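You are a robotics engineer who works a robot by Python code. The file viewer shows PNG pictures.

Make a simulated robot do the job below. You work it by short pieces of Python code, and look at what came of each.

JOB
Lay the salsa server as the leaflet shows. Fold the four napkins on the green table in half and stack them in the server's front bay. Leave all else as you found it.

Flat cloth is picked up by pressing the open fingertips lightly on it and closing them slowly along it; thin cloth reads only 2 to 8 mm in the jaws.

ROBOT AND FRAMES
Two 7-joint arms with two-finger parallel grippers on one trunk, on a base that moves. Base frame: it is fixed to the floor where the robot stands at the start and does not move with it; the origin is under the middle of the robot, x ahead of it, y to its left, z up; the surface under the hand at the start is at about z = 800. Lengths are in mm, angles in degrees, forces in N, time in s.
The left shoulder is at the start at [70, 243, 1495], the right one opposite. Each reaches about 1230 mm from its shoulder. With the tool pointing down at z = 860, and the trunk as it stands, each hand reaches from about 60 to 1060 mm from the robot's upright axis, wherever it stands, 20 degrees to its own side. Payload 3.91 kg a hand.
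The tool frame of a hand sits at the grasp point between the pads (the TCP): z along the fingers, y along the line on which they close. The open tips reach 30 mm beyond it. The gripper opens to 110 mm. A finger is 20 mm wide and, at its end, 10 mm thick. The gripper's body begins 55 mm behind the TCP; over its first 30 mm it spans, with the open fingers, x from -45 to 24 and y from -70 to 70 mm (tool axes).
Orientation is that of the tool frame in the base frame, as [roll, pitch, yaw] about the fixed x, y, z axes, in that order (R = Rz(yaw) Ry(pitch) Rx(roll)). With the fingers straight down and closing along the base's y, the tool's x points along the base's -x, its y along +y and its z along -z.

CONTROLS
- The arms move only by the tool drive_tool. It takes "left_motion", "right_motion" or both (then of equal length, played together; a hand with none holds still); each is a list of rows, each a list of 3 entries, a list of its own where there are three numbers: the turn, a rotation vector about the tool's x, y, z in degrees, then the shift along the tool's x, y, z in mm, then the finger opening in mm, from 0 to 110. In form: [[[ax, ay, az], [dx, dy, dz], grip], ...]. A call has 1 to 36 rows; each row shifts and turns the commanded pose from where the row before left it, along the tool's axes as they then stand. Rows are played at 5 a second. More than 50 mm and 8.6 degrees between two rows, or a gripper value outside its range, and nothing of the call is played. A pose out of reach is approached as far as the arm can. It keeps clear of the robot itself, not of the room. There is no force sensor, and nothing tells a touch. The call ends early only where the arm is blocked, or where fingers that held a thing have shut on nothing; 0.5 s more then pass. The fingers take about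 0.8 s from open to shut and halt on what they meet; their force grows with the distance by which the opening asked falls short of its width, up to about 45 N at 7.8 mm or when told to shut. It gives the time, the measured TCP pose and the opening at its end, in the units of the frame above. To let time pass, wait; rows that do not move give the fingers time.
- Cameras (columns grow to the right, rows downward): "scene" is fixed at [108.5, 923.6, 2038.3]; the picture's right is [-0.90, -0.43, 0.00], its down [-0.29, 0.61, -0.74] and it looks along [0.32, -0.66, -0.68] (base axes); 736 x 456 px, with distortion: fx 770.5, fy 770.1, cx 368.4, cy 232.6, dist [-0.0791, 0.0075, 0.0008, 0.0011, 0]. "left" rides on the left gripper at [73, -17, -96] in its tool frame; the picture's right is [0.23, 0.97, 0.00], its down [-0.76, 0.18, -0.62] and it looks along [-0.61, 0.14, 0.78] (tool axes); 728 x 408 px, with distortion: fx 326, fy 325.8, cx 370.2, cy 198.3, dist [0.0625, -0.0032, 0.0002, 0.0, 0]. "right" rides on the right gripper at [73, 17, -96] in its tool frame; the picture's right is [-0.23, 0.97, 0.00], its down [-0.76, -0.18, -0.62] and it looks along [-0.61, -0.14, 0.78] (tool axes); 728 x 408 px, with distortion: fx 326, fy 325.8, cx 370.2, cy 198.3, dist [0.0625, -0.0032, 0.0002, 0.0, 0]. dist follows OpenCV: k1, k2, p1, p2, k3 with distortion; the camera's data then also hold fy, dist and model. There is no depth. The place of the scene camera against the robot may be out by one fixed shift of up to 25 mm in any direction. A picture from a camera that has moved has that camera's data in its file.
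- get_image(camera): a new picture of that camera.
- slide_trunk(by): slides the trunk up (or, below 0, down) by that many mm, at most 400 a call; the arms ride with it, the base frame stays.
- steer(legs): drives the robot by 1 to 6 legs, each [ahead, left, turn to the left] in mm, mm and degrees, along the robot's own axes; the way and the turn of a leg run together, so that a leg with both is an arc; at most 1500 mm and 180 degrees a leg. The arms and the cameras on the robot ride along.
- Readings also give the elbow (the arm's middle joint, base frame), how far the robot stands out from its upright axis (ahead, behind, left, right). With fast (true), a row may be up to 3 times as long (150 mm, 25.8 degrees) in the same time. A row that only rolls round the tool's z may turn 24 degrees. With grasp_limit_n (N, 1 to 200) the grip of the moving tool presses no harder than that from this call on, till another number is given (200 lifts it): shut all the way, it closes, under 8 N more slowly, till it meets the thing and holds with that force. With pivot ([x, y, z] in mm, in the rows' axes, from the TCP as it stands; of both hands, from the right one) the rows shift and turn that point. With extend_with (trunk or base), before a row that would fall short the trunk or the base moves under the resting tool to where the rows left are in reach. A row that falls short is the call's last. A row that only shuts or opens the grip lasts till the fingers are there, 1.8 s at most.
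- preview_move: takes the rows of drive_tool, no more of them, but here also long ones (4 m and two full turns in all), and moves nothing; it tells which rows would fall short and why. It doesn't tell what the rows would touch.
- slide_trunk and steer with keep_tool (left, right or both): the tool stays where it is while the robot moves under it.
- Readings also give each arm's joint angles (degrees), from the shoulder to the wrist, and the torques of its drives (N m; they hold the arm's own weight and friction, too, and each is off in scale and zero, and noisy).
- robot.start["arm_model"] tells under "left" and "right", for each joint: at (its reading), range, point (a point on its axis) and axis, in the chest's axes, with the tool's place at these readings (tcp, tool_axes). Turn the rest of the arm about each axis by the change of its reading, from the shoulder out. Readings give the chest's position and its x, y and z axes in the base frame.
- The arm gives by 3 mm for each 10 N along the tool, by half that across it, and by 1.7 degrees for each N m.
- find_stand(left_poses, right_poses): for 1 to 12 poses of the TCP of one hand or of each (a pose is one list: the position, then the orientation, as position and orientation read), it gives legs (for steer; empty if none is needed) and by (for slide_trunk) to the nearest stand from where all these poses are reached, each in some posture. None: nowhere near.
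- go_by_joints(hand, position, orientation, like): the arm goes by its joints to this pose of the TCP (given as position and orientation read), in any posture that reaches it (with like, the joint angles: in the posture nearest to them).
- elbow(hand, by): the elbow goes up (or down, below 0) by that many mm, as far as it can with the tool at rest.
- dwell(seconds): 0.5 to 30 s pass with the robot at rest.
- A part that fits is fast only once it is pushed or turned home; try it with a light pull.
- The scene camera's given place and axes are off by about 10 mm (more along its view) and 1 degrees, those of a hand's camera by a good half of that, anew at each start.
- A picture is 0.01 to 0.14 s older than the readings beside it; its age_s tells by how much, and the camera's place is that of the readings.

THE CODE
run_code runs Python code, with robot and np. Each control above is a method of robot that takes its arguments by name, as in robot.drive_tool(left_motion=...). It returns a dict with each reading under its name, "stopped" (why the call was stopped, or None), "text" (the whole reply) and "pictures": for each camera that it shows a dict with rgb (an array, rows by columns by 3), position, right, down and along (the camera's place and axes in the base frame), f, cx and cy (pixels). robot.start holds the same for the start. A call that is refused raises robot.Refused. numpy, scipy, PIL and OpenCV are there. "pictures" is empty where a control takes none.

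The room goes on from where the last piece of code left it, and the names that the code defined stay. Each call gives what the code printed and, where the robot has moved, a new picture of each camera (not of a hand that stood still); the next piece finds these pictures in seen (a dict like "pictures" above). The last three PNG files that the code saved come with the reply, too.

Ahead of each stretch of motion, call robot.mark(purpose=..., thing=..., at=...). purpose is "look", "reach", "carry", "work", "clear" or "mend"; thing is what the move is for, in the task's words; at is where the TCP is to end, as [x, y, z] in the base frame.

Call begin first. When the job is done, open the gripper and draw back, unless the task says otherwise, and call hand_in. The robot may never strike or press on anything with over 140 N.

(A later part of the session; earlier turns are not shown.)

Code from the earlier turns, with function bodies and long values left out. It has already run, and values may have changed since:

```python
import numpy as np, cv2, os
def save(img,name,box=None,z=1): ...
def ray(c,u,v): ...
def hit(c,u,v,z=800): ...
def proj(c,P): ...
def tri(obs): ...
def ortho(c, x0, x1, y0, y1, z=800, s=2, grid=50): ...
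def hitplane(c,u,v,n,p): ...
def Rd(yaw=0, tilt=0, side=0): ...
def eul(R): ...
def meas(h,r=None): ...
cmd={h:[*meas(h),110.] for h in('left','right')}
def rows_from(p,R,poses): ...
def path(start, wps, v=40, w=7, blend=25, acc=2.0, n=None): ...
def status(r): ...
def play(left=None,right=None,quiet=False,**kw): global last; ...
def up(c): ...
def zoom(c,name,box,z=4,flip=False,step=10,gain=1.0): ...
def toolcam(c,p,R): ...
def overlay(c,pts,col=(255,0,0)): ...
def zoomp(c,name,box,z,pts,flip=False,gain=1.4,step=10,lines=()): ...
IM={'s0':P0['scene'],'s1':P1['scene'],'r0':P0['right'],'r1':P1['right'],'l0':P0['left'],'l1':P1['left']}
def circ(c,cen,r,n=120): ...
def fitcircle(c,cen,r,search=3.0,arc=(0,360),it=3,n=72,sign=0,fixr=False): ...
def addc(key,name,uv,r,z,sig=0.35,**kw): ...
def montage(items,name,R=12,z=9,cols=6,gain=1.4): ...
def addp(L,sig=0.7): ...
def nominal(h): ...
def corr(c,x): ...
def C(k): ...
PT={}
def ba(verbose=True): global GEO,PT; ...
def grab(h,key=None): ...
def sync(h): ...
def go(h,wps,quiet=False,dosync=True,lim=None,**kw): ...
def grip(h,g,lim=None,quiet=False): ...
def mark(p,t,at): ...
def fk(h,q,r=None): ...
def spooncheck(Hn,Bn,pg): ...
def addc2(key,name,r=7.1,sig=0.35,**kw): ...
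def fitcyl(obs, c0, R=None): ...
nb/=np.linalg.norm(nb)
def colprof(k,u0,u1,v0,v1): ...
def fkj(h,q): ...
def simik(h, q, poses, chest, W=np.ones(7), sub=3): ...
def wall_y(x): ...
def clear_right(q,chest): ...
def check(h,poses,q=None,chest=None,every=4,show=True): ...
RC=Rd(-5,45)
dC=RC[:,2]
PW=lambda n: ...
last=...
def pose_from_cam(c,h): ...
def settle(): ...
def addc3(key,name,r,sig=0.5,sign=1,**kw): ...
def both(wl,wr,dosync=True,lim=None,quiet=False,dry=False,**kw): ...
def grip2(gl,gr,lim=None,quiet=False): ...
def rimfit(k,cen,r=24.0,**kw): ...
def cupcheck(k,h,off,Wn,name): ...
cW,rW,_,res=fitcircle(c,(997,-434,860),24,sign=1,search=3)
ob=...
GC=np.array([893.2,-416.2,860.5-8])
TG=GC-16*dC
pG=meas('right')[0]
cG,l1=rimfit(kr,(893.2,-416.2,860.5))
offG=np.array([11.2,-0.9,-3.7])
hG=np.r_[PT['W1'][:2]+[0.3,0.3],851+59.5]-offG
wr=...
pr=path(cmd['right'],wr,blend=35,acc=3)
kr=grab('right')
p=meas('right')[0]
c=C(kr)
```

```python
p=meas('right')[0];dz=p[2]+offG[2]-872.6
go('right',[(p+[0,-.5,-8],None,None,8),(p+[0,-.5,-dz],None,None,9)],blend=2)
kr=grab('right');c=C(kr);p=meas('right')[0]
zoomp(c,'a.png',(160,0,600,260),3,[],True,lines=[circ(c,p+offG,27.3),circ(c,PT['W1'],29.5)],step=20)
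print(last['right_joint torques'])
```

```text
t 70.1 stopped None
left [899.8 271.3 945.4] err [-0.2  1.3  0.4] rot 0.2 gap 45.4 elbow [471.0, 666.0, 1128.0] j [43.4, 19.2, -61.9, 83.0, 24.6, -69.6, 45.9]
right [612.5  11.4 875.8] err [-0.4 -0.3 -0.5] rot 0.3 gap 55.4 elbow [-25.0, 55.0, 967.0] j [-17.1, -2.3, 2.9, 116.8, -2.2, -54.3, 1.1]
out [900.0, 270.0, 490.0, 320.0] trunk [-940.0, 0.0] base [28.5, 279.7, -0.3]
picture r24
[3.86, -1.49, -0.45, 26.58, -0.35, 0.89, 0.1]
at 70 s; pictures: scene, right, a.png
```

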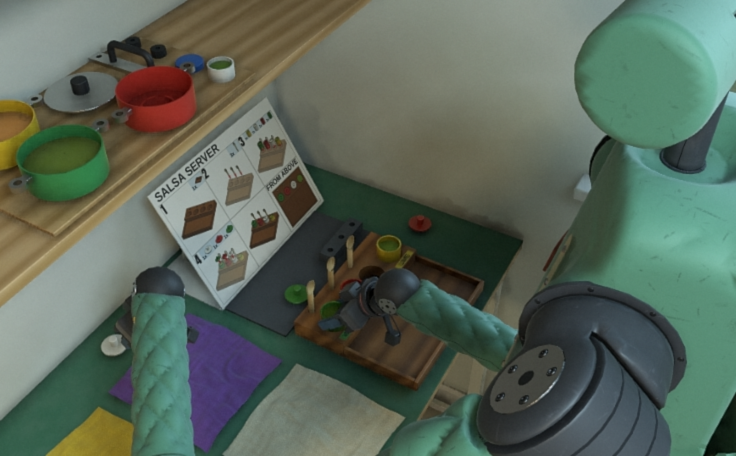

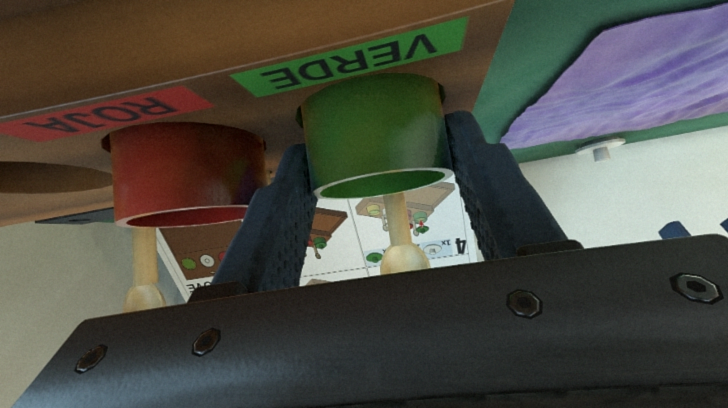

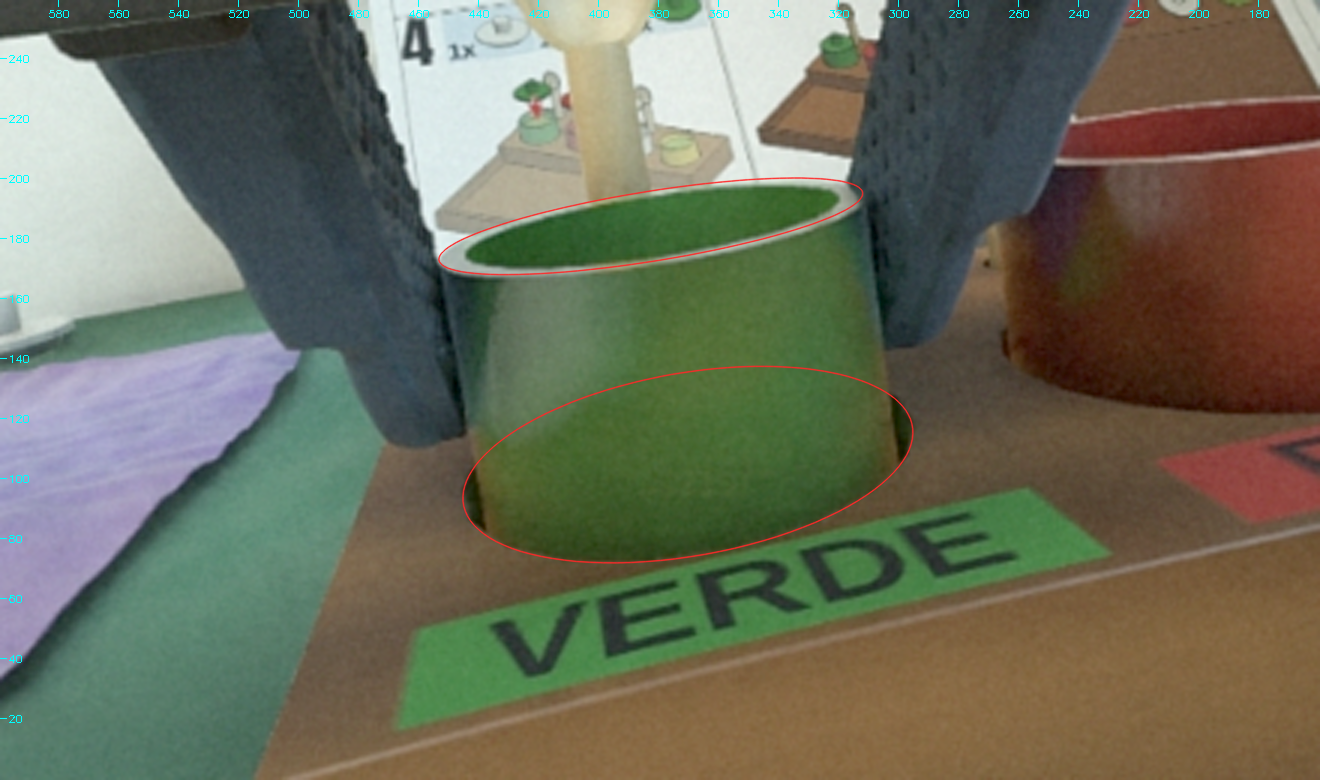

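```python
p=meas('right')[0]
mark('clear','green cup',p-55*dC)
grip('right',64,quiet=True)
RW=Rd(-4.5,45);dW=RW[:,2];fw=np.array([np.cos(np.radians(-4.5)),np.sin(np.radians(-4.5)),0])
WC=np.array([995.8,-432.7,860.5]);TW=WC-[0,0,8]-16*dW
wr=[(p-62*dC,None,64,24),((590,-190,935),None,68,42),((690,-310,930),RW,68,42),(TW-190*fw+[0,0,35],RW,68,40),(TW-105*fw+[0,0,14],RW,68,30)]
sync('right');pr=path(cmd['right'],wr,blend=40);q=check('right',pr)
check('right',path(pr[-1],[(TW,RW,68)],v=20),q)
mark('reach','white cup',TW)
play(right=pr)
kr=grab('right');c=C(kr)
cW,l1=rimfit(kr,WC)
fitcyl([('r14',226.5,226,1),('r10',176.3,234,1),('r2',231.3,224,1),('r22',351,205,1),('r22',428,195,-1)],(997,-434),27.3)
p=meas('right')[0]
e0=np.array([863.8,-360.3,837.8]);e1=np.array([927.2,-364.9,954.])
zoomp(c,'a.png',(200,0,640,290),3,[],True,lines=[circ(c,WC,27.3),circ(c,WC-[0,0,57],27.3),proj(c,[e0+(e1-e0)*t for t in np.linspace(-.2,1.2,20)])],step=20)
```

```text
3 [572.2  -5.5 919.9] elbow [-62.4  42.9 978.1] q [-21.7  -1.2   4.2 124.9  -0.3 -58.5   0.9] [393.2 347.3]
7 [ 588.9 -168.2  933.2] elbow [-41.5 -88.6 986.4] q [-19.8  12.1  15.2 120.8  18.  -58.9  -1.9] [251.8 209.7]
11 [ 683.6 -301.7  929.4] elbow [  57.  -185.3 1001. ] q [ -9.5  22.7  18.1 104.7  29.8 -56.8  -7. ] [122.9 105.1]
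15 [ 793.4 -409.3  899.6] elbow [ 177.7 -237.2 1031.8] q [  4.7  29.1  14.7  81.6  37.9 -50.7 -16.1] [21.8 61.6]
19 [ 879.8 -423.6  877.8] elbow [ 273.  -231.6 1054.7] q [ 16.6  28.7  10.   65.8  38.4 -46.4 -21.1] [12.7 92.9]
min wall,sill [12.7 61.6]
3 [ 932.2 -427.7  870.8] elbow [ 333.6 -224.2 1078.9] q [ 24.5  28.    7.5  55.2  38.9 -43.5 -24.8] [ 11.7 121.2]
7 [ 984.5 -431.8  863.8] elbow [ 401.8 -214.6 1118.7] q [ 34.   27.    5.3  41.1  40.5 -39.2 -30.9] [ 10.8 174.8]
min wall,sill [10.8 94.8]
t 75.7 stopped None
left [899.9 270.2 945.5] err [-0.1  0.2  0.5] rot 0.2 gap 45.4 elbow [470.0, 669.0, 1128.0] j [43.2, 19.5, -61.9, 83.6, 24.5, -69.7, 46.0]
right [ 881.3 -423.6  877.6] err [ 1.5 -0.  -0.2] rot 0.4 gap 67.4 elbow [274.0, -226.0, 1054.0] j [17.4, 28.1, 10.5, 66.2, 37.5, -46.8, -21.0]
out [900.0, 270.0, 490.0, 750.0] trunk [-940.0, 0.0] base [28.6, 279.7, -0.3]
picture r25
r25 rim [ 991.6 -431.9  860.5] 22.57 0.51 scaled [1005.7 -433.8  858.3]
[ 995.1 -431.9   27. ] [ 0.1  0.2 -0.2 -0.1 -0.1]
at 76 s; pictures: scene, right, a.png
```

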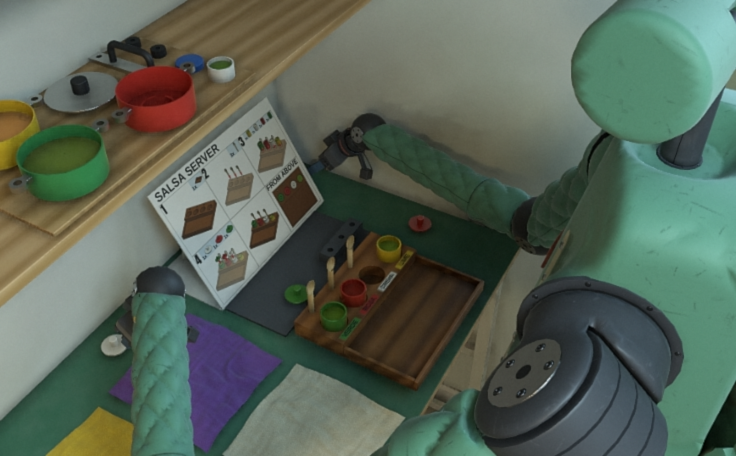

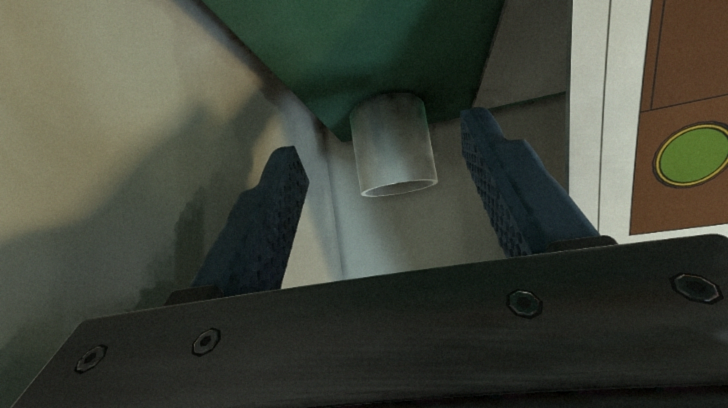

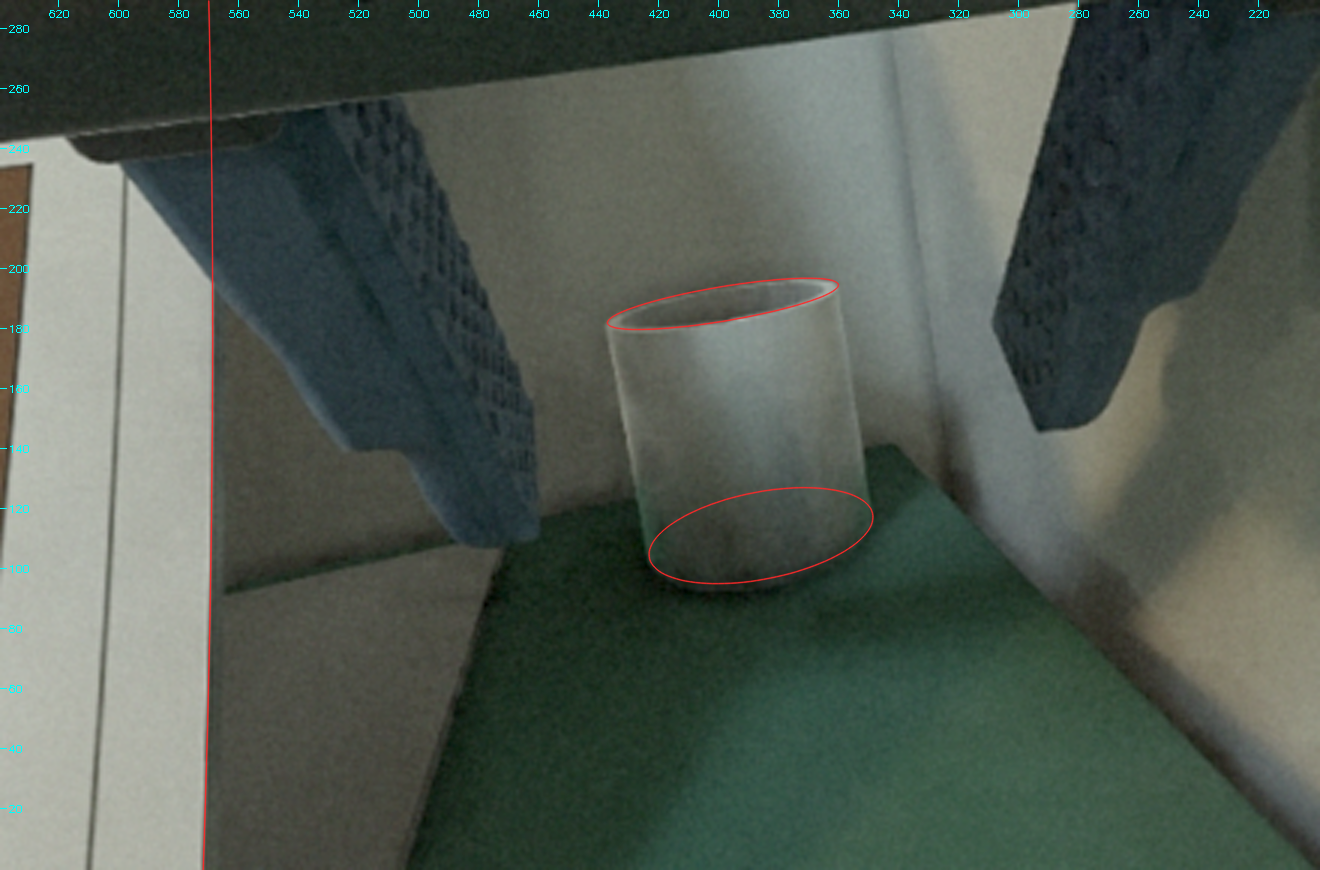

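```python
WC=np.array([995.5,-432.5,860.5]);TW=WC-[0,0,8]-16*dW
go('right',[(TW-60*fw+[0,-2,8],RW,68),(TW,RW,68)],v=16)
if not last['stopped']:
    grip('right',0,20)
pW=meas('right')[0];kr=grab('right');c=C(kr);offW=WC-pW;print(offW)
zoomp(c,'a.png',(260,0,520,260),4,[],True,lines=[circ(c,WC,27.3),circ(c,WC-[0,0,57],27.3)])
```

```text
t 77.9 stopped None
left [899.7 270.2 945.5] err [-0.3  0.2  0.5] rot 0.2 gap 45.4 elbow [469.0, 669.0, 1128.0] j [43.2, 19.6, -61.9, 83.9, 24.4, -69.8, 46.1]
right [ 984.2 -431.8  863.7] err [-0.  -0.2 -0.1] rot 0.3 gap 67.4 elbow [397.0, -212.0, 1117.0] j [34.0, 26.7, 5.7, 42.5, 39.5, -39.7, -29.9]
out [990.0, 270.0, 490.0, 760.0] trunk [-940.0, 0.0] base [28.5, 279.7, -0.3]
t 79.6 stopped None
left [899.8 270.1 945.4] err [-0.2  0.1  0.4] rot 0.2 gap 45.4 elbow [470.0, 669.0, 1128.0] j [43.2, 19.6, -61.9, 83.8, 24.5, -69.8, 46.1]
right [ 984.  -432.3  864.3] err [-0.2 -0.7  0.5] rot 0.3 gap 55.4 elbow [397.0, -213.0, 1117.0] j [33.9, 26.7, 5.9, 42.5, 40.0, -39.6, -30.4]
out [990.0, 270.0, 490.0, 760.0] trunk [-940.0, 0.0] base [28.5, 279.7, -0.3]
picture r26
[11.5 -0.2 -3.8]
at 80 s; pictures: scene, right, a.png
```

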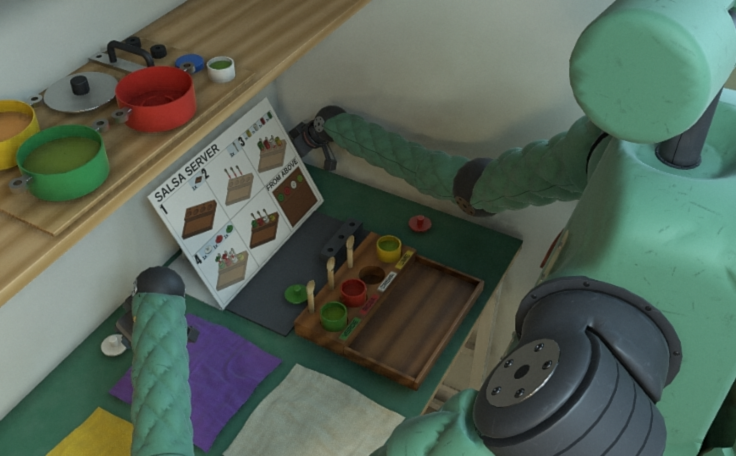

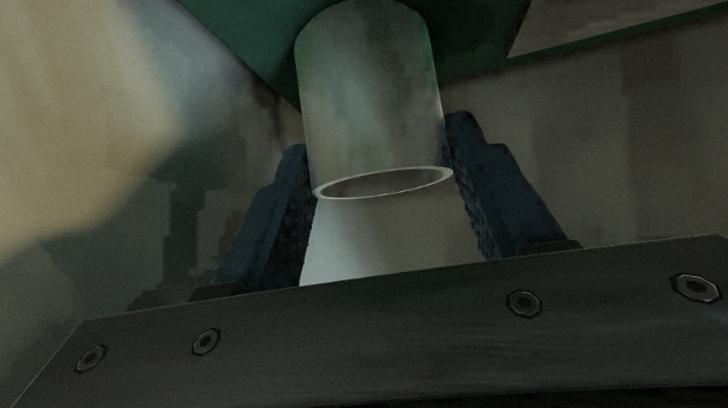

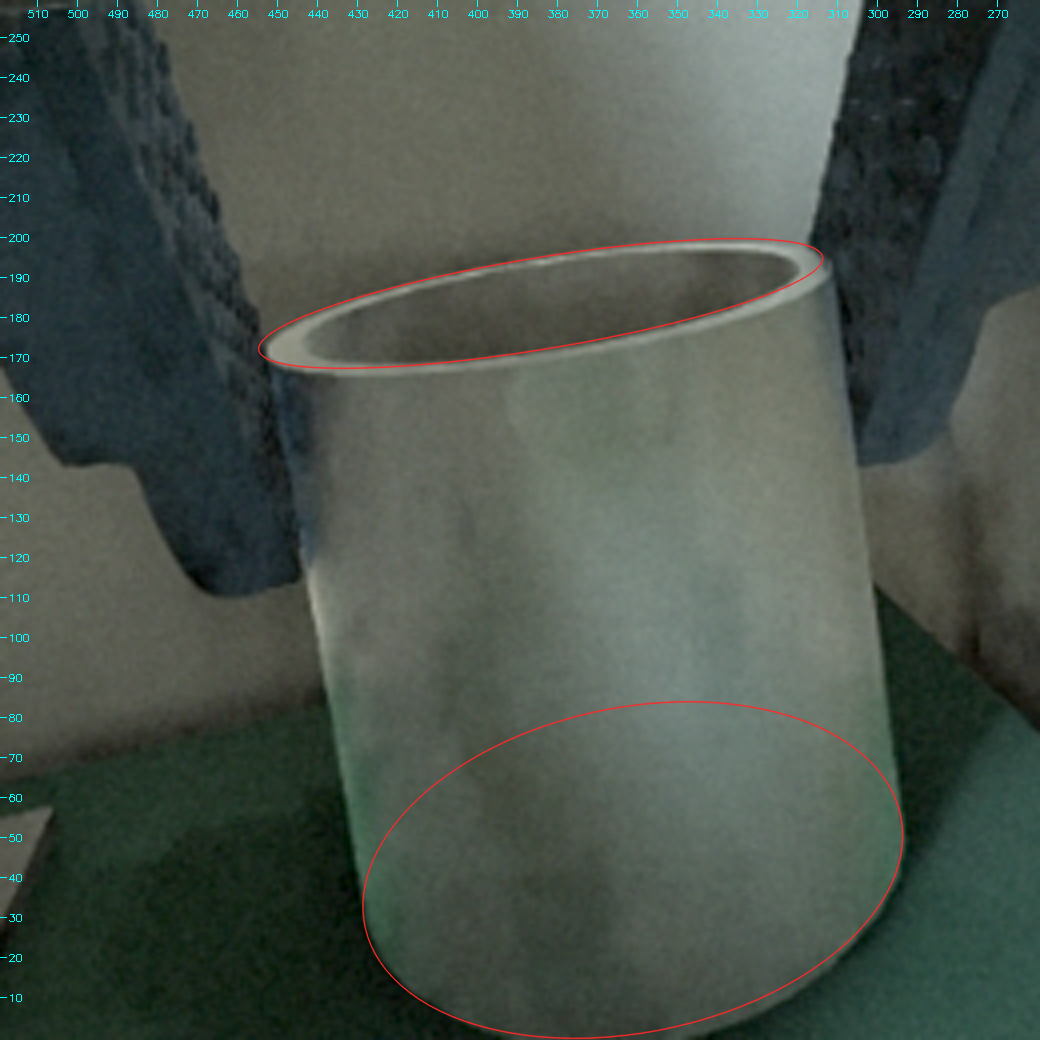

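```python
offW=np.array([10.8,-0.8,-4.3])
hW=np.r_[PT['W3'][:2]+[0.3,0.2],851+59.5]-offW
wr=[(pW-8*fw+[0,0,13],None,None,9),(pW-60*fw+[0,-1.5,16],None,None,16),(pW-125*fw+[0,-1,22],None,None,18),((780,-395,925),None,None,26),((690,-305,952),None,None,28),((592,-215,954),None,None,28),((hW[0]-2,hW[1]-2,952),None,None,24),(hW,None,None,14)]
sync('right');pr=path(cmd['right'],wr,blend=25,acc=2.5);check('right',pr);print(len(pr))
mark('carry','white cup',hW-[0,0,38])
play(right=pr)
kr=grab('right');p=meas('right')[0];c=C(kr)
zoomp(c,'a.png',(160,0,600,260),3,[],True,lines=[circ(c,p+offW,27.3),circ(c,p+offW-[0,0,57],27.3),circ(c,PT['W3'],29.5),circ(c,PT['W2'],29.5),circ(c,PT['W4'],29.5)],step=20)
print(p+offW-PT['W3'])
```

```text
3 [ 960.  -430.9  878.2] elbow [ 363.7 -224.1 1091.6] q [ 27.9  27.5   6.9  51.6  38.3 -43.1 -25.8] [ 10.2 138.3]
7 [ 893.8 -426.5  883.1] elbow [ 286.9 -234.1 1057.6] q [ 17.8  28.5   9.8  65.1  37.9 -46.7 -21.1] [10.7 94. ]
11 [ 814.5 -407.4  908.2] elbow [ 197.6 -239.3 1033.6] q [  6.5  28.9  13.9  81.   36.8 -51.4 -15.3] [25.  66.1]
15 [ 733.6 -348.6  938.9] elbow [ 109.3 -220.  1014.1] q [ -4.1  26.4  17.2  98.   33.  -56.4  -8.6] [78.9 75.3]
19 [ 655.  -272.9  952.7] elbow [  27.9 -178.4 1000.8] q [-13.3  21.4  18.3 112.   27.7 -59.3  -3.9] [149.9 118.1]
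23 [ 593.9 -193.7  953.4] elbow [ -35.3 -122.3  994.5] q [-20.   15.2  16.4 121.7  21.  -60.2  -1.2] [225.4 180.9]
27 [ 599.5 -144.3  925.7] elbow [-33.7 -82.2 983.6] q [-19.5  11.1  12.4 120.7  15.1 -58.4  -0.4] [272.2 224.3]
29 [ 600.1 -143.7  914.8] elbow [-34.6 -79.9 983.4] q [-19.6  10.9  12.2 119.6  14.9 -57.1  -0.7] [274.4 226.5]
min wall,sill [10.  61.6]
30
t 85.9 stopped None
left [899.7 270.4 945.3] err [-0.3  0.4  0.3] rot 0.2 gap 45.4 elbow [471.0, 666.0, 1128.0] j [43.4, 19.2, -61.9, 83.0, 24.6, -69.6, 45.9]
right [ 599.6 -143.7  914.8] err [-0.5  0.   0. ] rot 0.2 gap 55.2 elbow [-33.0, -74.0, 980.0] j [-18.2, 10.8, 12.3, 118.8, 15.3, -57.0, -1.2]
out [900.0, 270.0, 480.0, 470.0] trunk [-940.0, 0.0] base [28.5, 279.7, -0.3]
picture r27
[-0.2  0.2 69.1]
at 86 s; pictures: scene, right, a.png
```

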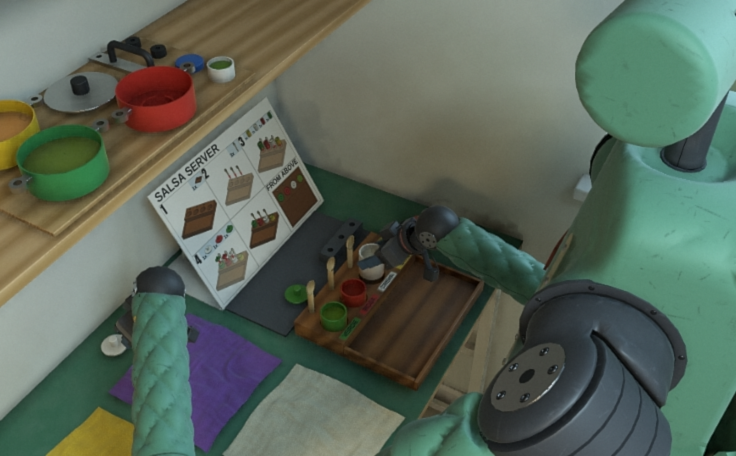

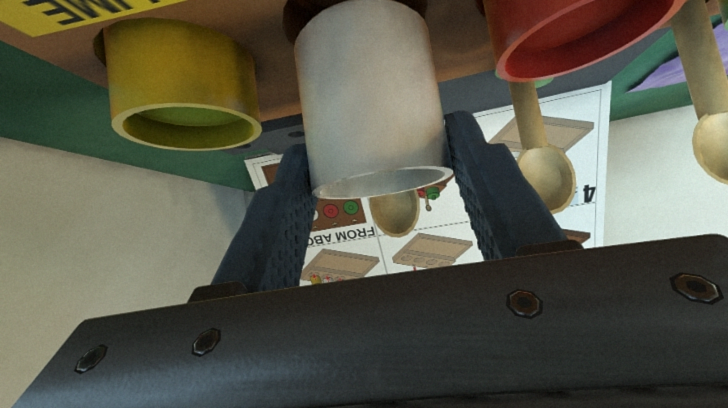

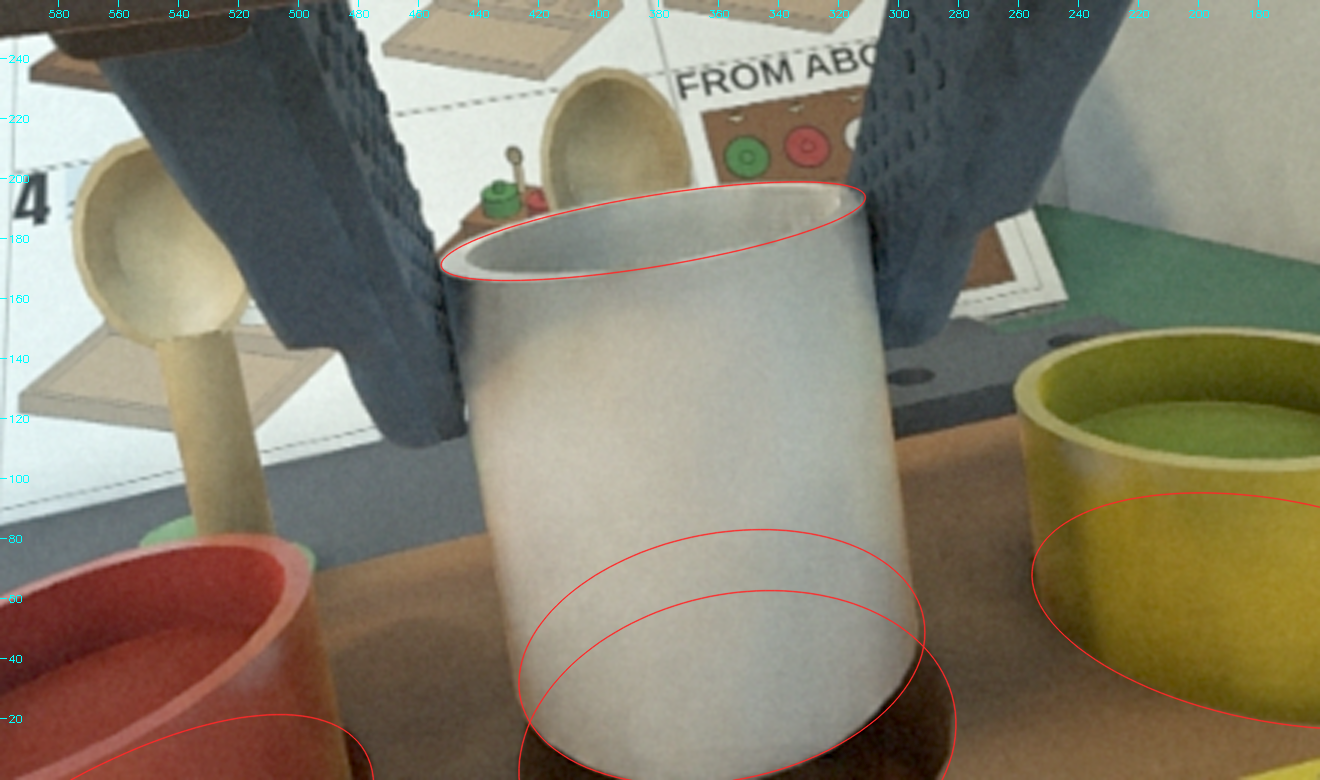

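```python
p=meas('right')[0];dz=p[2]+offW[2]-872.4
go('right',[(p+[.4,0,-8],None,None,8),(p+[.4,0,-dz],None,None,9)],blend=2)
kr=grab('right');c=C(kr);p=meas('right')[0]
zoom(IM['r18'],'a.png',(40,40,190,150),7,True,gain=1.5)
zoom(IM['r4'],'b.png',(250,30,370,115),8,True,gain=1.3)
zoom(IM['l8'],'c.png',(310,65,400,140),10,True,gain=1.0)
```

```text
t 87.6 stopped None
left [899.8 270.2 945.4] err [-0.2  0.2  0.4] rot 0.2 gap 45.4 elbow [471.0, 666.0, 1128.0] j [43.4, 19.2, -61.9, 83.0, 24.6, -69.6, 45.9]
right [ 600.2 -143.2  877. ] err [0.2 0.5 0.3] rot 0.2 gap 55.2 elbow [-36.1, -69.0, 980.0] j [-18.5, 10.3, 11.6, 114.9, 15.0, -52.7, -2.0]
out [900.0, 270.0, 480.0, 470.0] trunk [-940.0, 0.0] base [28.5, 279.7, -0.3]
picture r28
at 88 s; pictures: scene, right, a.png, b.png, c.png
```

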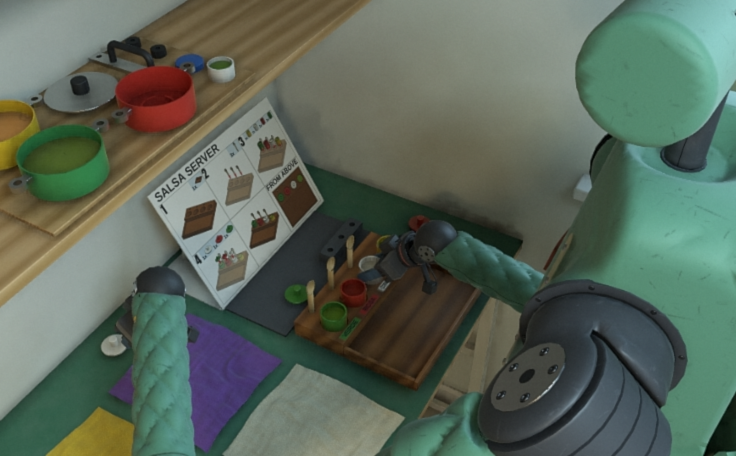

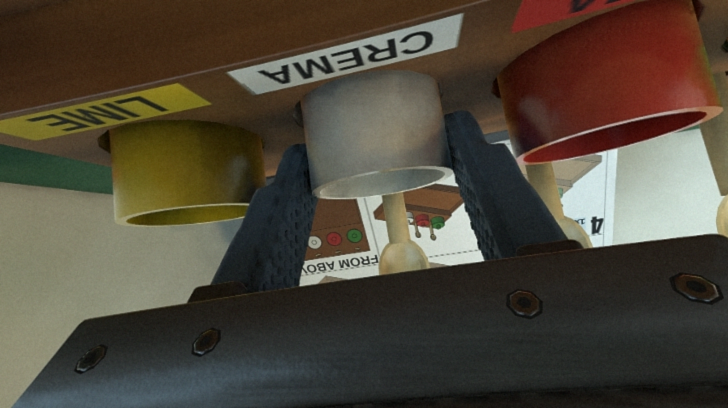

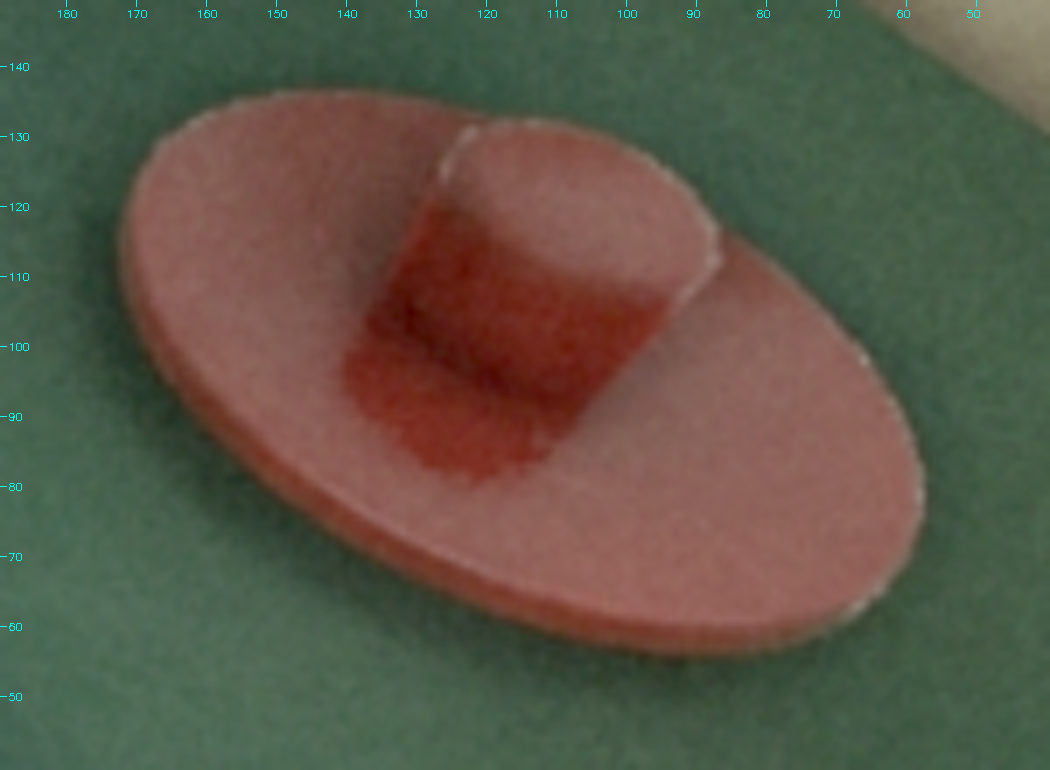

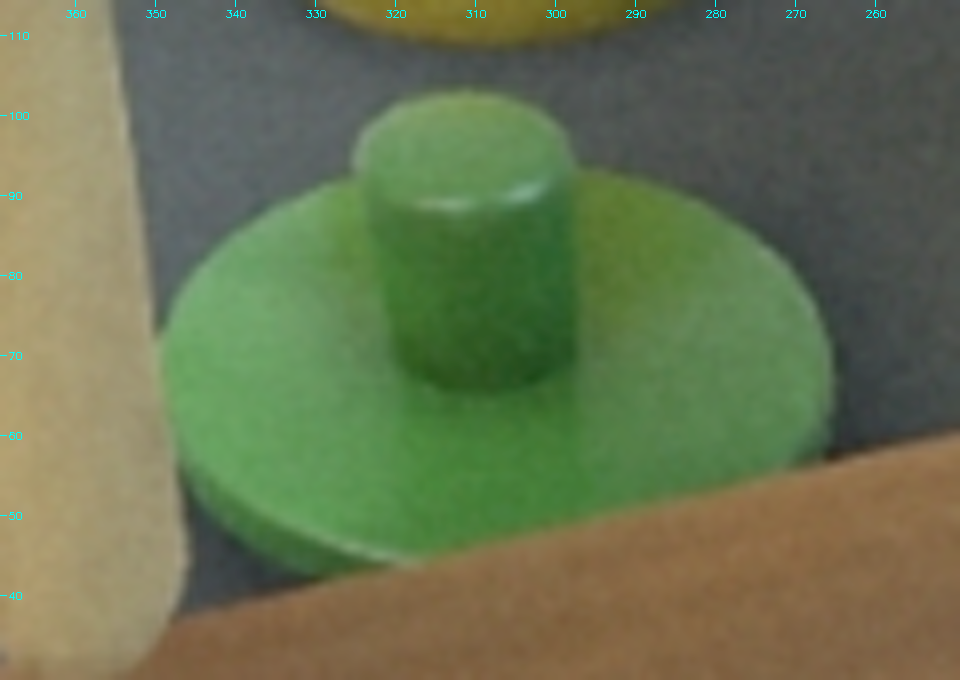

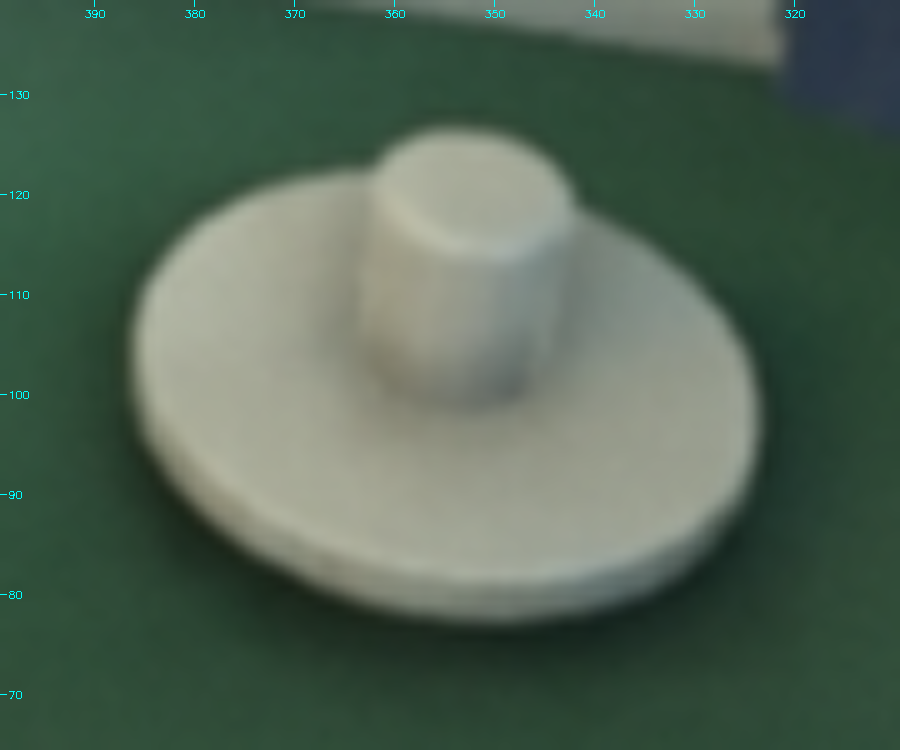

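```python
def multi(keys,cen,r,arc,search=3):
    ob=[]
    for k in keys:
        c=C(k);o=np.array(c['position']);a0=np.degrees(np.arctan2(cen[1]-o[1],cen[0]-o[0]))
        ce,rr,q,res=fitcircle(c,cen,r,search=search,arc=(a0+arc[0],a0+arc[1]));ob.append((c,*q));print(' ',k,ce,round(rr,2),round(res,2))
    return tri(ob)
print('red disc',multi(['r1','r18','r19','r20'],np.array([594,-379,811.]),27.3,(-110,110)))
print('green disc',multi(['r4','r10','r18','s1'],np.array([746,-46,818.]),27.3,(-110,110)))
print('white disc',multi(['l8','l3','r23','s1'],np.array([1015,248,811.]),27.3,(-110,110)))
print('red knob',tri([(C('r18'),107,119.5),(C('r1'),203.5,124)]))
print('green knob',tri([(C('r4'),311,95.5),(C('r10'),424,69.5),(C('s1'),296.8,287.8)]))
print('white knob',tri([(C('l8'),352,120.3),(C('l3'),371.5,221.5),(C('s1'),113.5,338.5)]))
ls=[]
c=C('r18');zoomp(c,'a.png',(40,40,190,150),6,[],True,lines=[circ(c,(594.5,-379.3,811),27.5),circ(c,(594.5,-379.3,807),27.5),circ(c,(594.5,-379.3,829),8),circ(c,(594.5,-379.3,811),8)])
zoom(IM['r23'],'b.png',(555,95,635,150),10,True)
```

```text
r1 [ 593.8 -380.8  811. ] 27.31 0.14
  r18 [ 594.1 -380.6  811. ] 27.35 0.09
  r19 [ 594.  -380.2  811. ] 27.3 0.16
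  r20 [ 594.  -380.2  811. ] 27.34 0.13
red disc (array([ 594.7, -381.8,  809.7]), [0.0, 0.0, 0.0, 0.0])
  r4 [743.7 -42.5 818. ] 27.38 0.16
  r10 [749.3 -44.8 818. ] 26.92 0.43
  r18 [744.4 -46.6 818. ] 26.55 0.51
  s1 [742.5 -41.8 818. ] 27.87 0.33
green disc (array([745.8, -44.3, 817. ]), [1.1, 2.9, 1.2, 2.5])
  l8 [1018.3  246.4  811. ] 27.43 0.12
  l3 [1017.4  244.7  811. ] 27.52 0.21
  r23 [1015.7  244.6  811. ] 27.25 0.64
  s1 [1018.2  246.5  811. ] 27.74 0.19
white disc (array([1019.1,  245.8,  810.1]), [0.6, 0.8, 0.3, 0.1])
red knob (array([ 595.4, -383.3,  825.1]), [0.5, 0.5])
green knob (array([742. , -42.5, 835.7]), [0.3, 0.3, 0.4])
white knob (array([1016. ,  245.4,  829.2]), [1.4, 1.1, 0.5])
at 88 s; pictures: a.png, b.png
```

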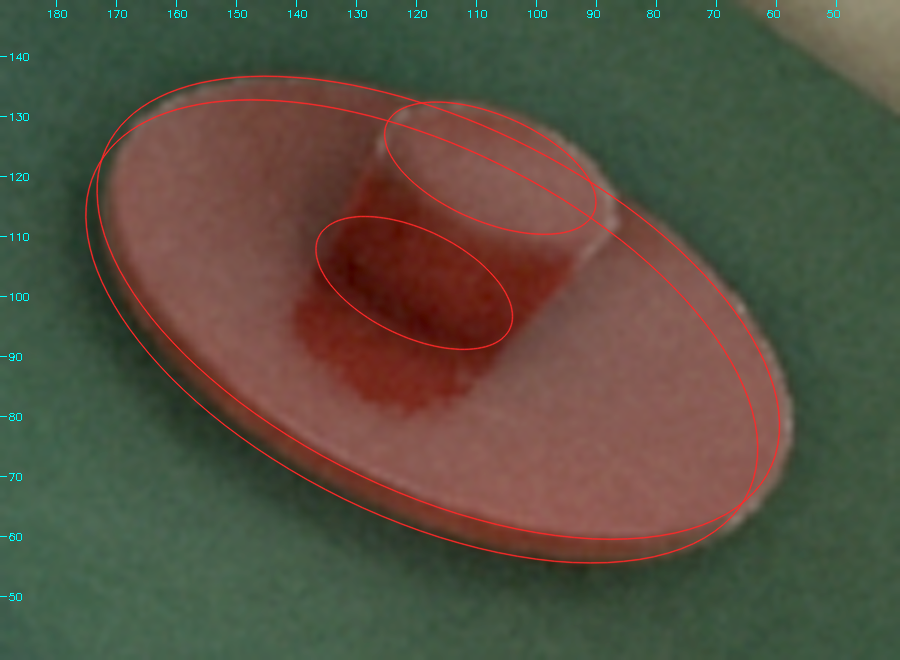

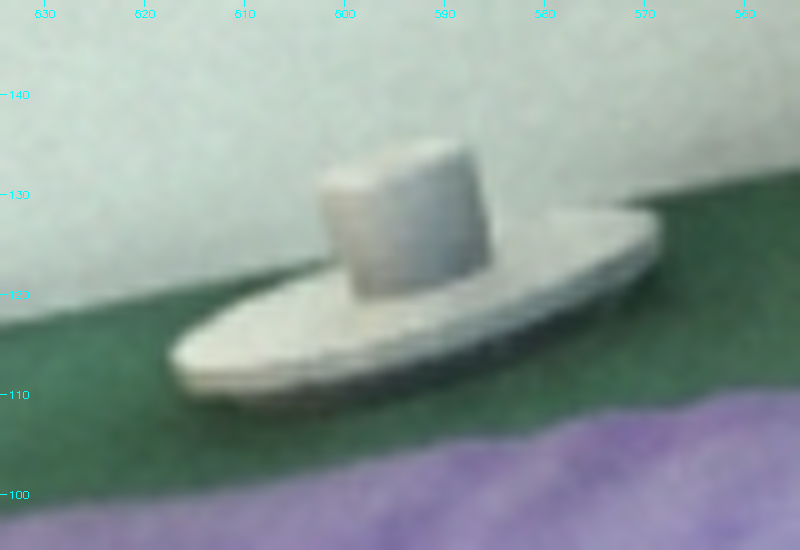

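```python
p=meas('right')[0]
LR=np.array([594.1,-380.4,811.]);LW=np.array([1018,246,811.]);LG=np.array([743.5,-42.8,818.])
RRl=Rd(-28,30);dRl=RRl[:,2];RWl=Rd(-15,30);dWl=RWl[:,2]
TRl=LR+[0,0,15]-22*dRl;TWl=LW+[0,0,15]-22*dWl
wr=[(p-62*dW,None,64,24),(TRl-110*dRl+[0,25,10],RRl,42,40),(TRl-35*dRl,RRl,40,22)]
wl=[(TWl-35*dWl,RWl,40,25)]
cmd['right'][2]=64
pl,pr=both(wl,wr,dry=True,blend=30)
check('right',path(pr[-1],[(TRl,None,None)]),check('right',pr,show=False))
cmd['right'][2]=0
mark('clear','white cup',p-55*dW)
grip('right',64,quiet=True)
mark('reach','red and white lids',TRl)
both(wl,wr,blend=30)
kr=grab('right');kl=grab('left')
for k,L,nm in((kr,LR,'a.png'),(kl,LW,'b.png')):
    c=C(k);ce,rr,q,res=fitcircle(c,L,27.3,search=4,arc=(-120,90));print(ce,rr,res)
    zoomp(c,nm,(250,30,500,230),4,[],True,lines=[circ(c,L,27.3),circ(c,L+[0,0,18],8),circ(c,L,8)],step=20)
```

```text
3 [917.4 266.9 931.8] elbow [ 477.1  652.2 1129.7] q [ 43.6  17.9 -62.4  79.1  25.7 -66.9  43.6] 
7 [954.4 260.1 903.2] elbow [ 492.2  621.7 1135.5] q [ 45.3  14.6 -62.9  69.8  27.7 -61.1  38.7] 
11 [986.1 254.2 878.8] elbow [ 506.1  589.8 1143.1] q [ 46.9  11.2 -63.2  60.7  29.9 -55.9  33.7] 
13 [990.5 253.4 875.4] elbow [ 508.1  584.7 1144.4] q [ 47.1  10.7 -63.2  59.3  30.3 -55.2  33. ] 
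3 [ 556.3 -153.5  921.7] elbow [-75.2 -76.7 994.1] q [-23.5  10.6  14.5 123.   16.  -57.8  -0.4] [266.1 221.6]
7 [ 538.5 -301.3  946.4] elbow [ -24.  -115.9  988.7] q [-17.8  14.1  26.5 119.6  16.3 -76.7   9.3] [148.2 134. ]
11 [ 561.6 -357.6  891.9] elbow [   8.2 -133.5  987.3] q [-14.3  16.   27.4 108.8  16.6 -72.7   8.5] [ 96.6 101.3]
13 [ 568.9 -367.   875.4] elbow [  15.9 -136.3  986.8] q [-13.5  16.4  27.2 106.   16.7 -70.8   7.9] [87.7 96.9]
min wall,sill [87.7 96.9]
every row is in reach
min wall,sill [87.7 96.9]
1 [ 584.4 -375.2  845.1] elbow [  31.8 -137.   984.7] q [-11.7  16.5  26.2 101.1  16.2 -67.5   7.1] [80.4 97.4]
min wall,sill [80.4 97.3]
t 91.5 stopped None
left [990.6 254.3 874.5] err [ 0.1  0.9 -0.9] rot 0.3 gap 39.4 elbow [508.0, 588.0, 1145.0] j [47.6, 10.9, -63.0, 59.4, 30.4, -54.8, 32.8]
right [ 569.1 -366.9  875.3] err [ 0.2  0.1 -0.1] rot 0.3 gap 41.3 elbow [17.0, -134.0, 986.0] j [-12.7, 16.5, 26.8, 105.9, 16.4, -70.6, 8.1]
out [990.0, 270.0, 410.0, 690.0] trunk [-940.0, 0.0] base [28.5, 279.7, -0.3]
picture r29
picture l9
[ 593.5 -380.8  811. ] 27.46295585019134 0.14220705400850875
[1018.4  246.2  811. ] 27.2427447247501 0.08632332803235343
at 91 s; pictures: scene, right, left, a.png, b.png
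```

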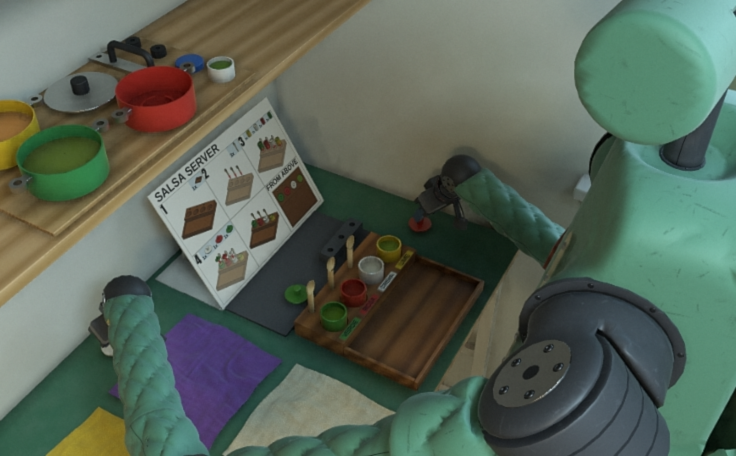

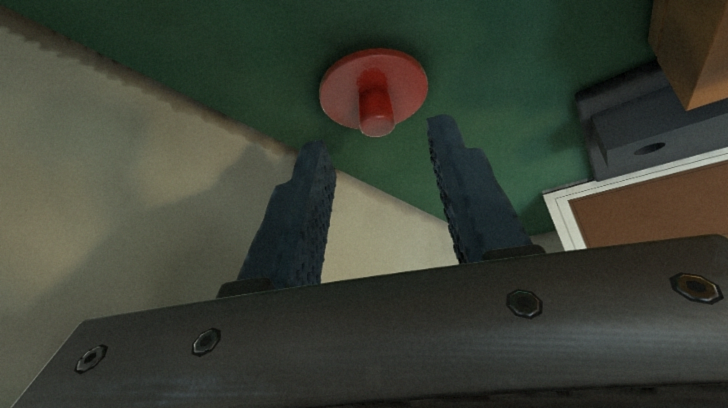

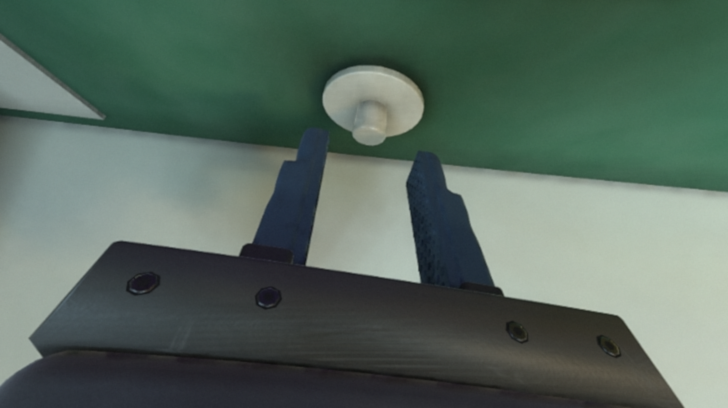

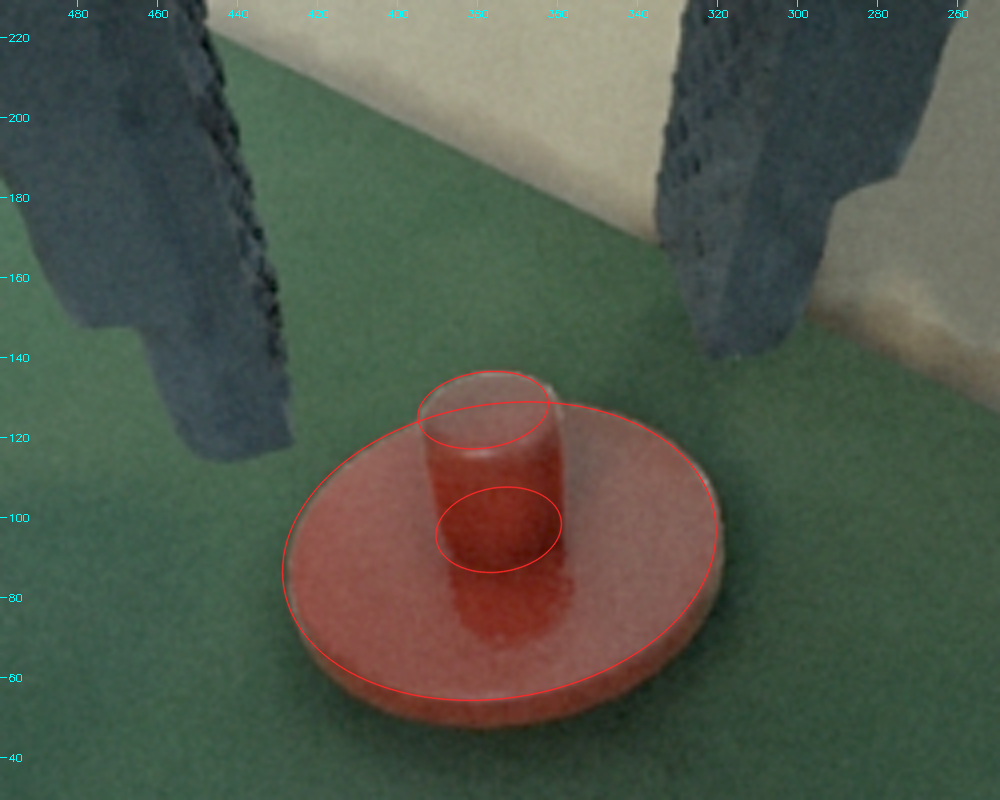

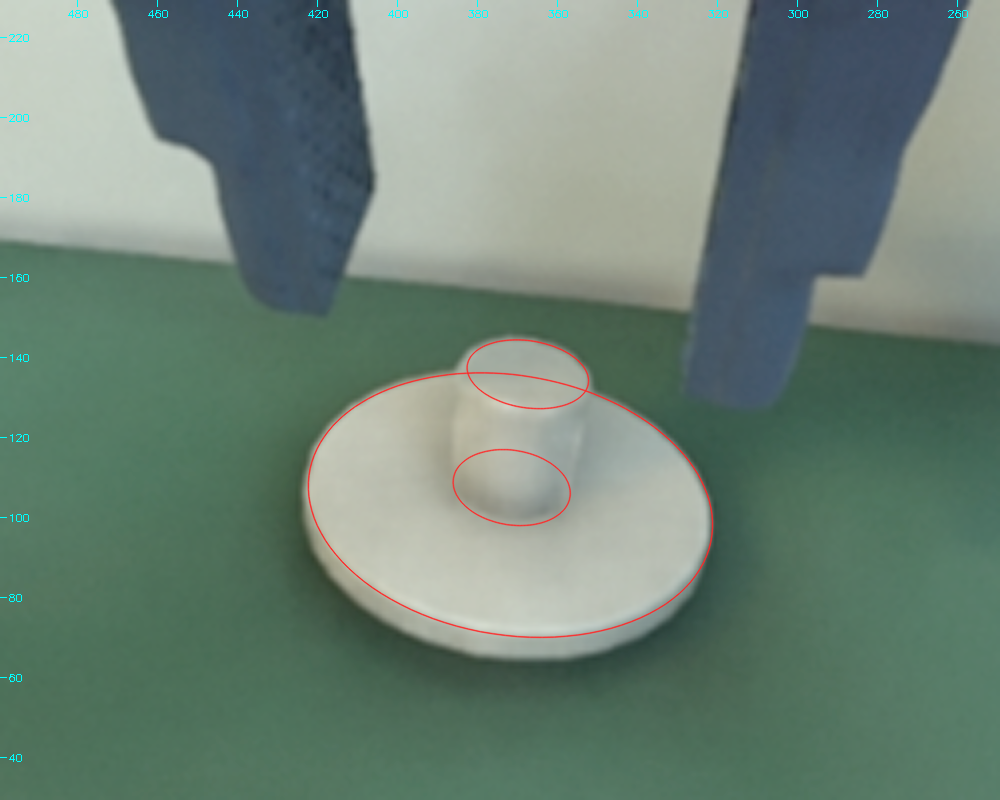

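```python
LR=np.array([593.6,-380.8,811.]);LW=np.array([1018.3,246.3,811.])
TRl=LR+[0,0,15]-22*dRl;TWl=LW+[0,0,15.3]-22*dWl
both([(TWl,RWl,36)],[(TRl,RRl,36)],v=16,quiet=True)
grip2(0,0,20)
kr=grab('right');kl=grab('left')
pLR,RLR=meas('right');pLW,RLW=meas('left')
def lidfit(k,L,nm):
    c=C(k);o=np.array(c['position']);a0=np.degrees(np.arctan2(L[1]-o[1],L[0]-o[0]))
    ce,rr,q,res=fitcircle(c,L-[0,0,4],27.3,search=4,arc=(a0+110,a0+250),fixr=True);print(k,'lower edge',ce,res)
    zoomp(c,nm,(270,40,480,220),4,[],True,lines=[circ(c,L,27.3),circ(c,ce,27.3),circ(c,L+[0,0,18],8)],step=20)
    return ce+[0,0,4]
eR=lidfit(kr,LR,'a.png');eW=lidfit(kl,LW,'b.png')
```

```text
t 94.8 stopped None
left [1008.5  248.2  846. ] err [ 0.8 -0.9  0.6] rot 0.2 gap 16.3 elbow [515.0, 554.0, 1148.0] j [48.3, 7.3, -62.8, 51.0, 30.7, -50.7, 30.3]
right [ 583.9 -376.1  844.6] err [ 0.  -0.5 -0.5] rot 0.2 gap 16.3 elbow [32.0, -136.0, 985.0] j [-11.0, 16.7, 25.9, 100.9, 16.3, -67.4, 7.4]
out [1010.0, 270.0, 380.0, 700.0] trunk [-940.0, 0.0] base [28.5, 279.7, -0.3]
picture r30
picture l10
r30 lower edge [ 593.7 -381.3  807. ] 0.07469548738386322
l10 lower edge [1018.7  245.4  807. ] 0.07211206499211897
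at 95 s; pictures: scene, right, left, a.png, b.png
```

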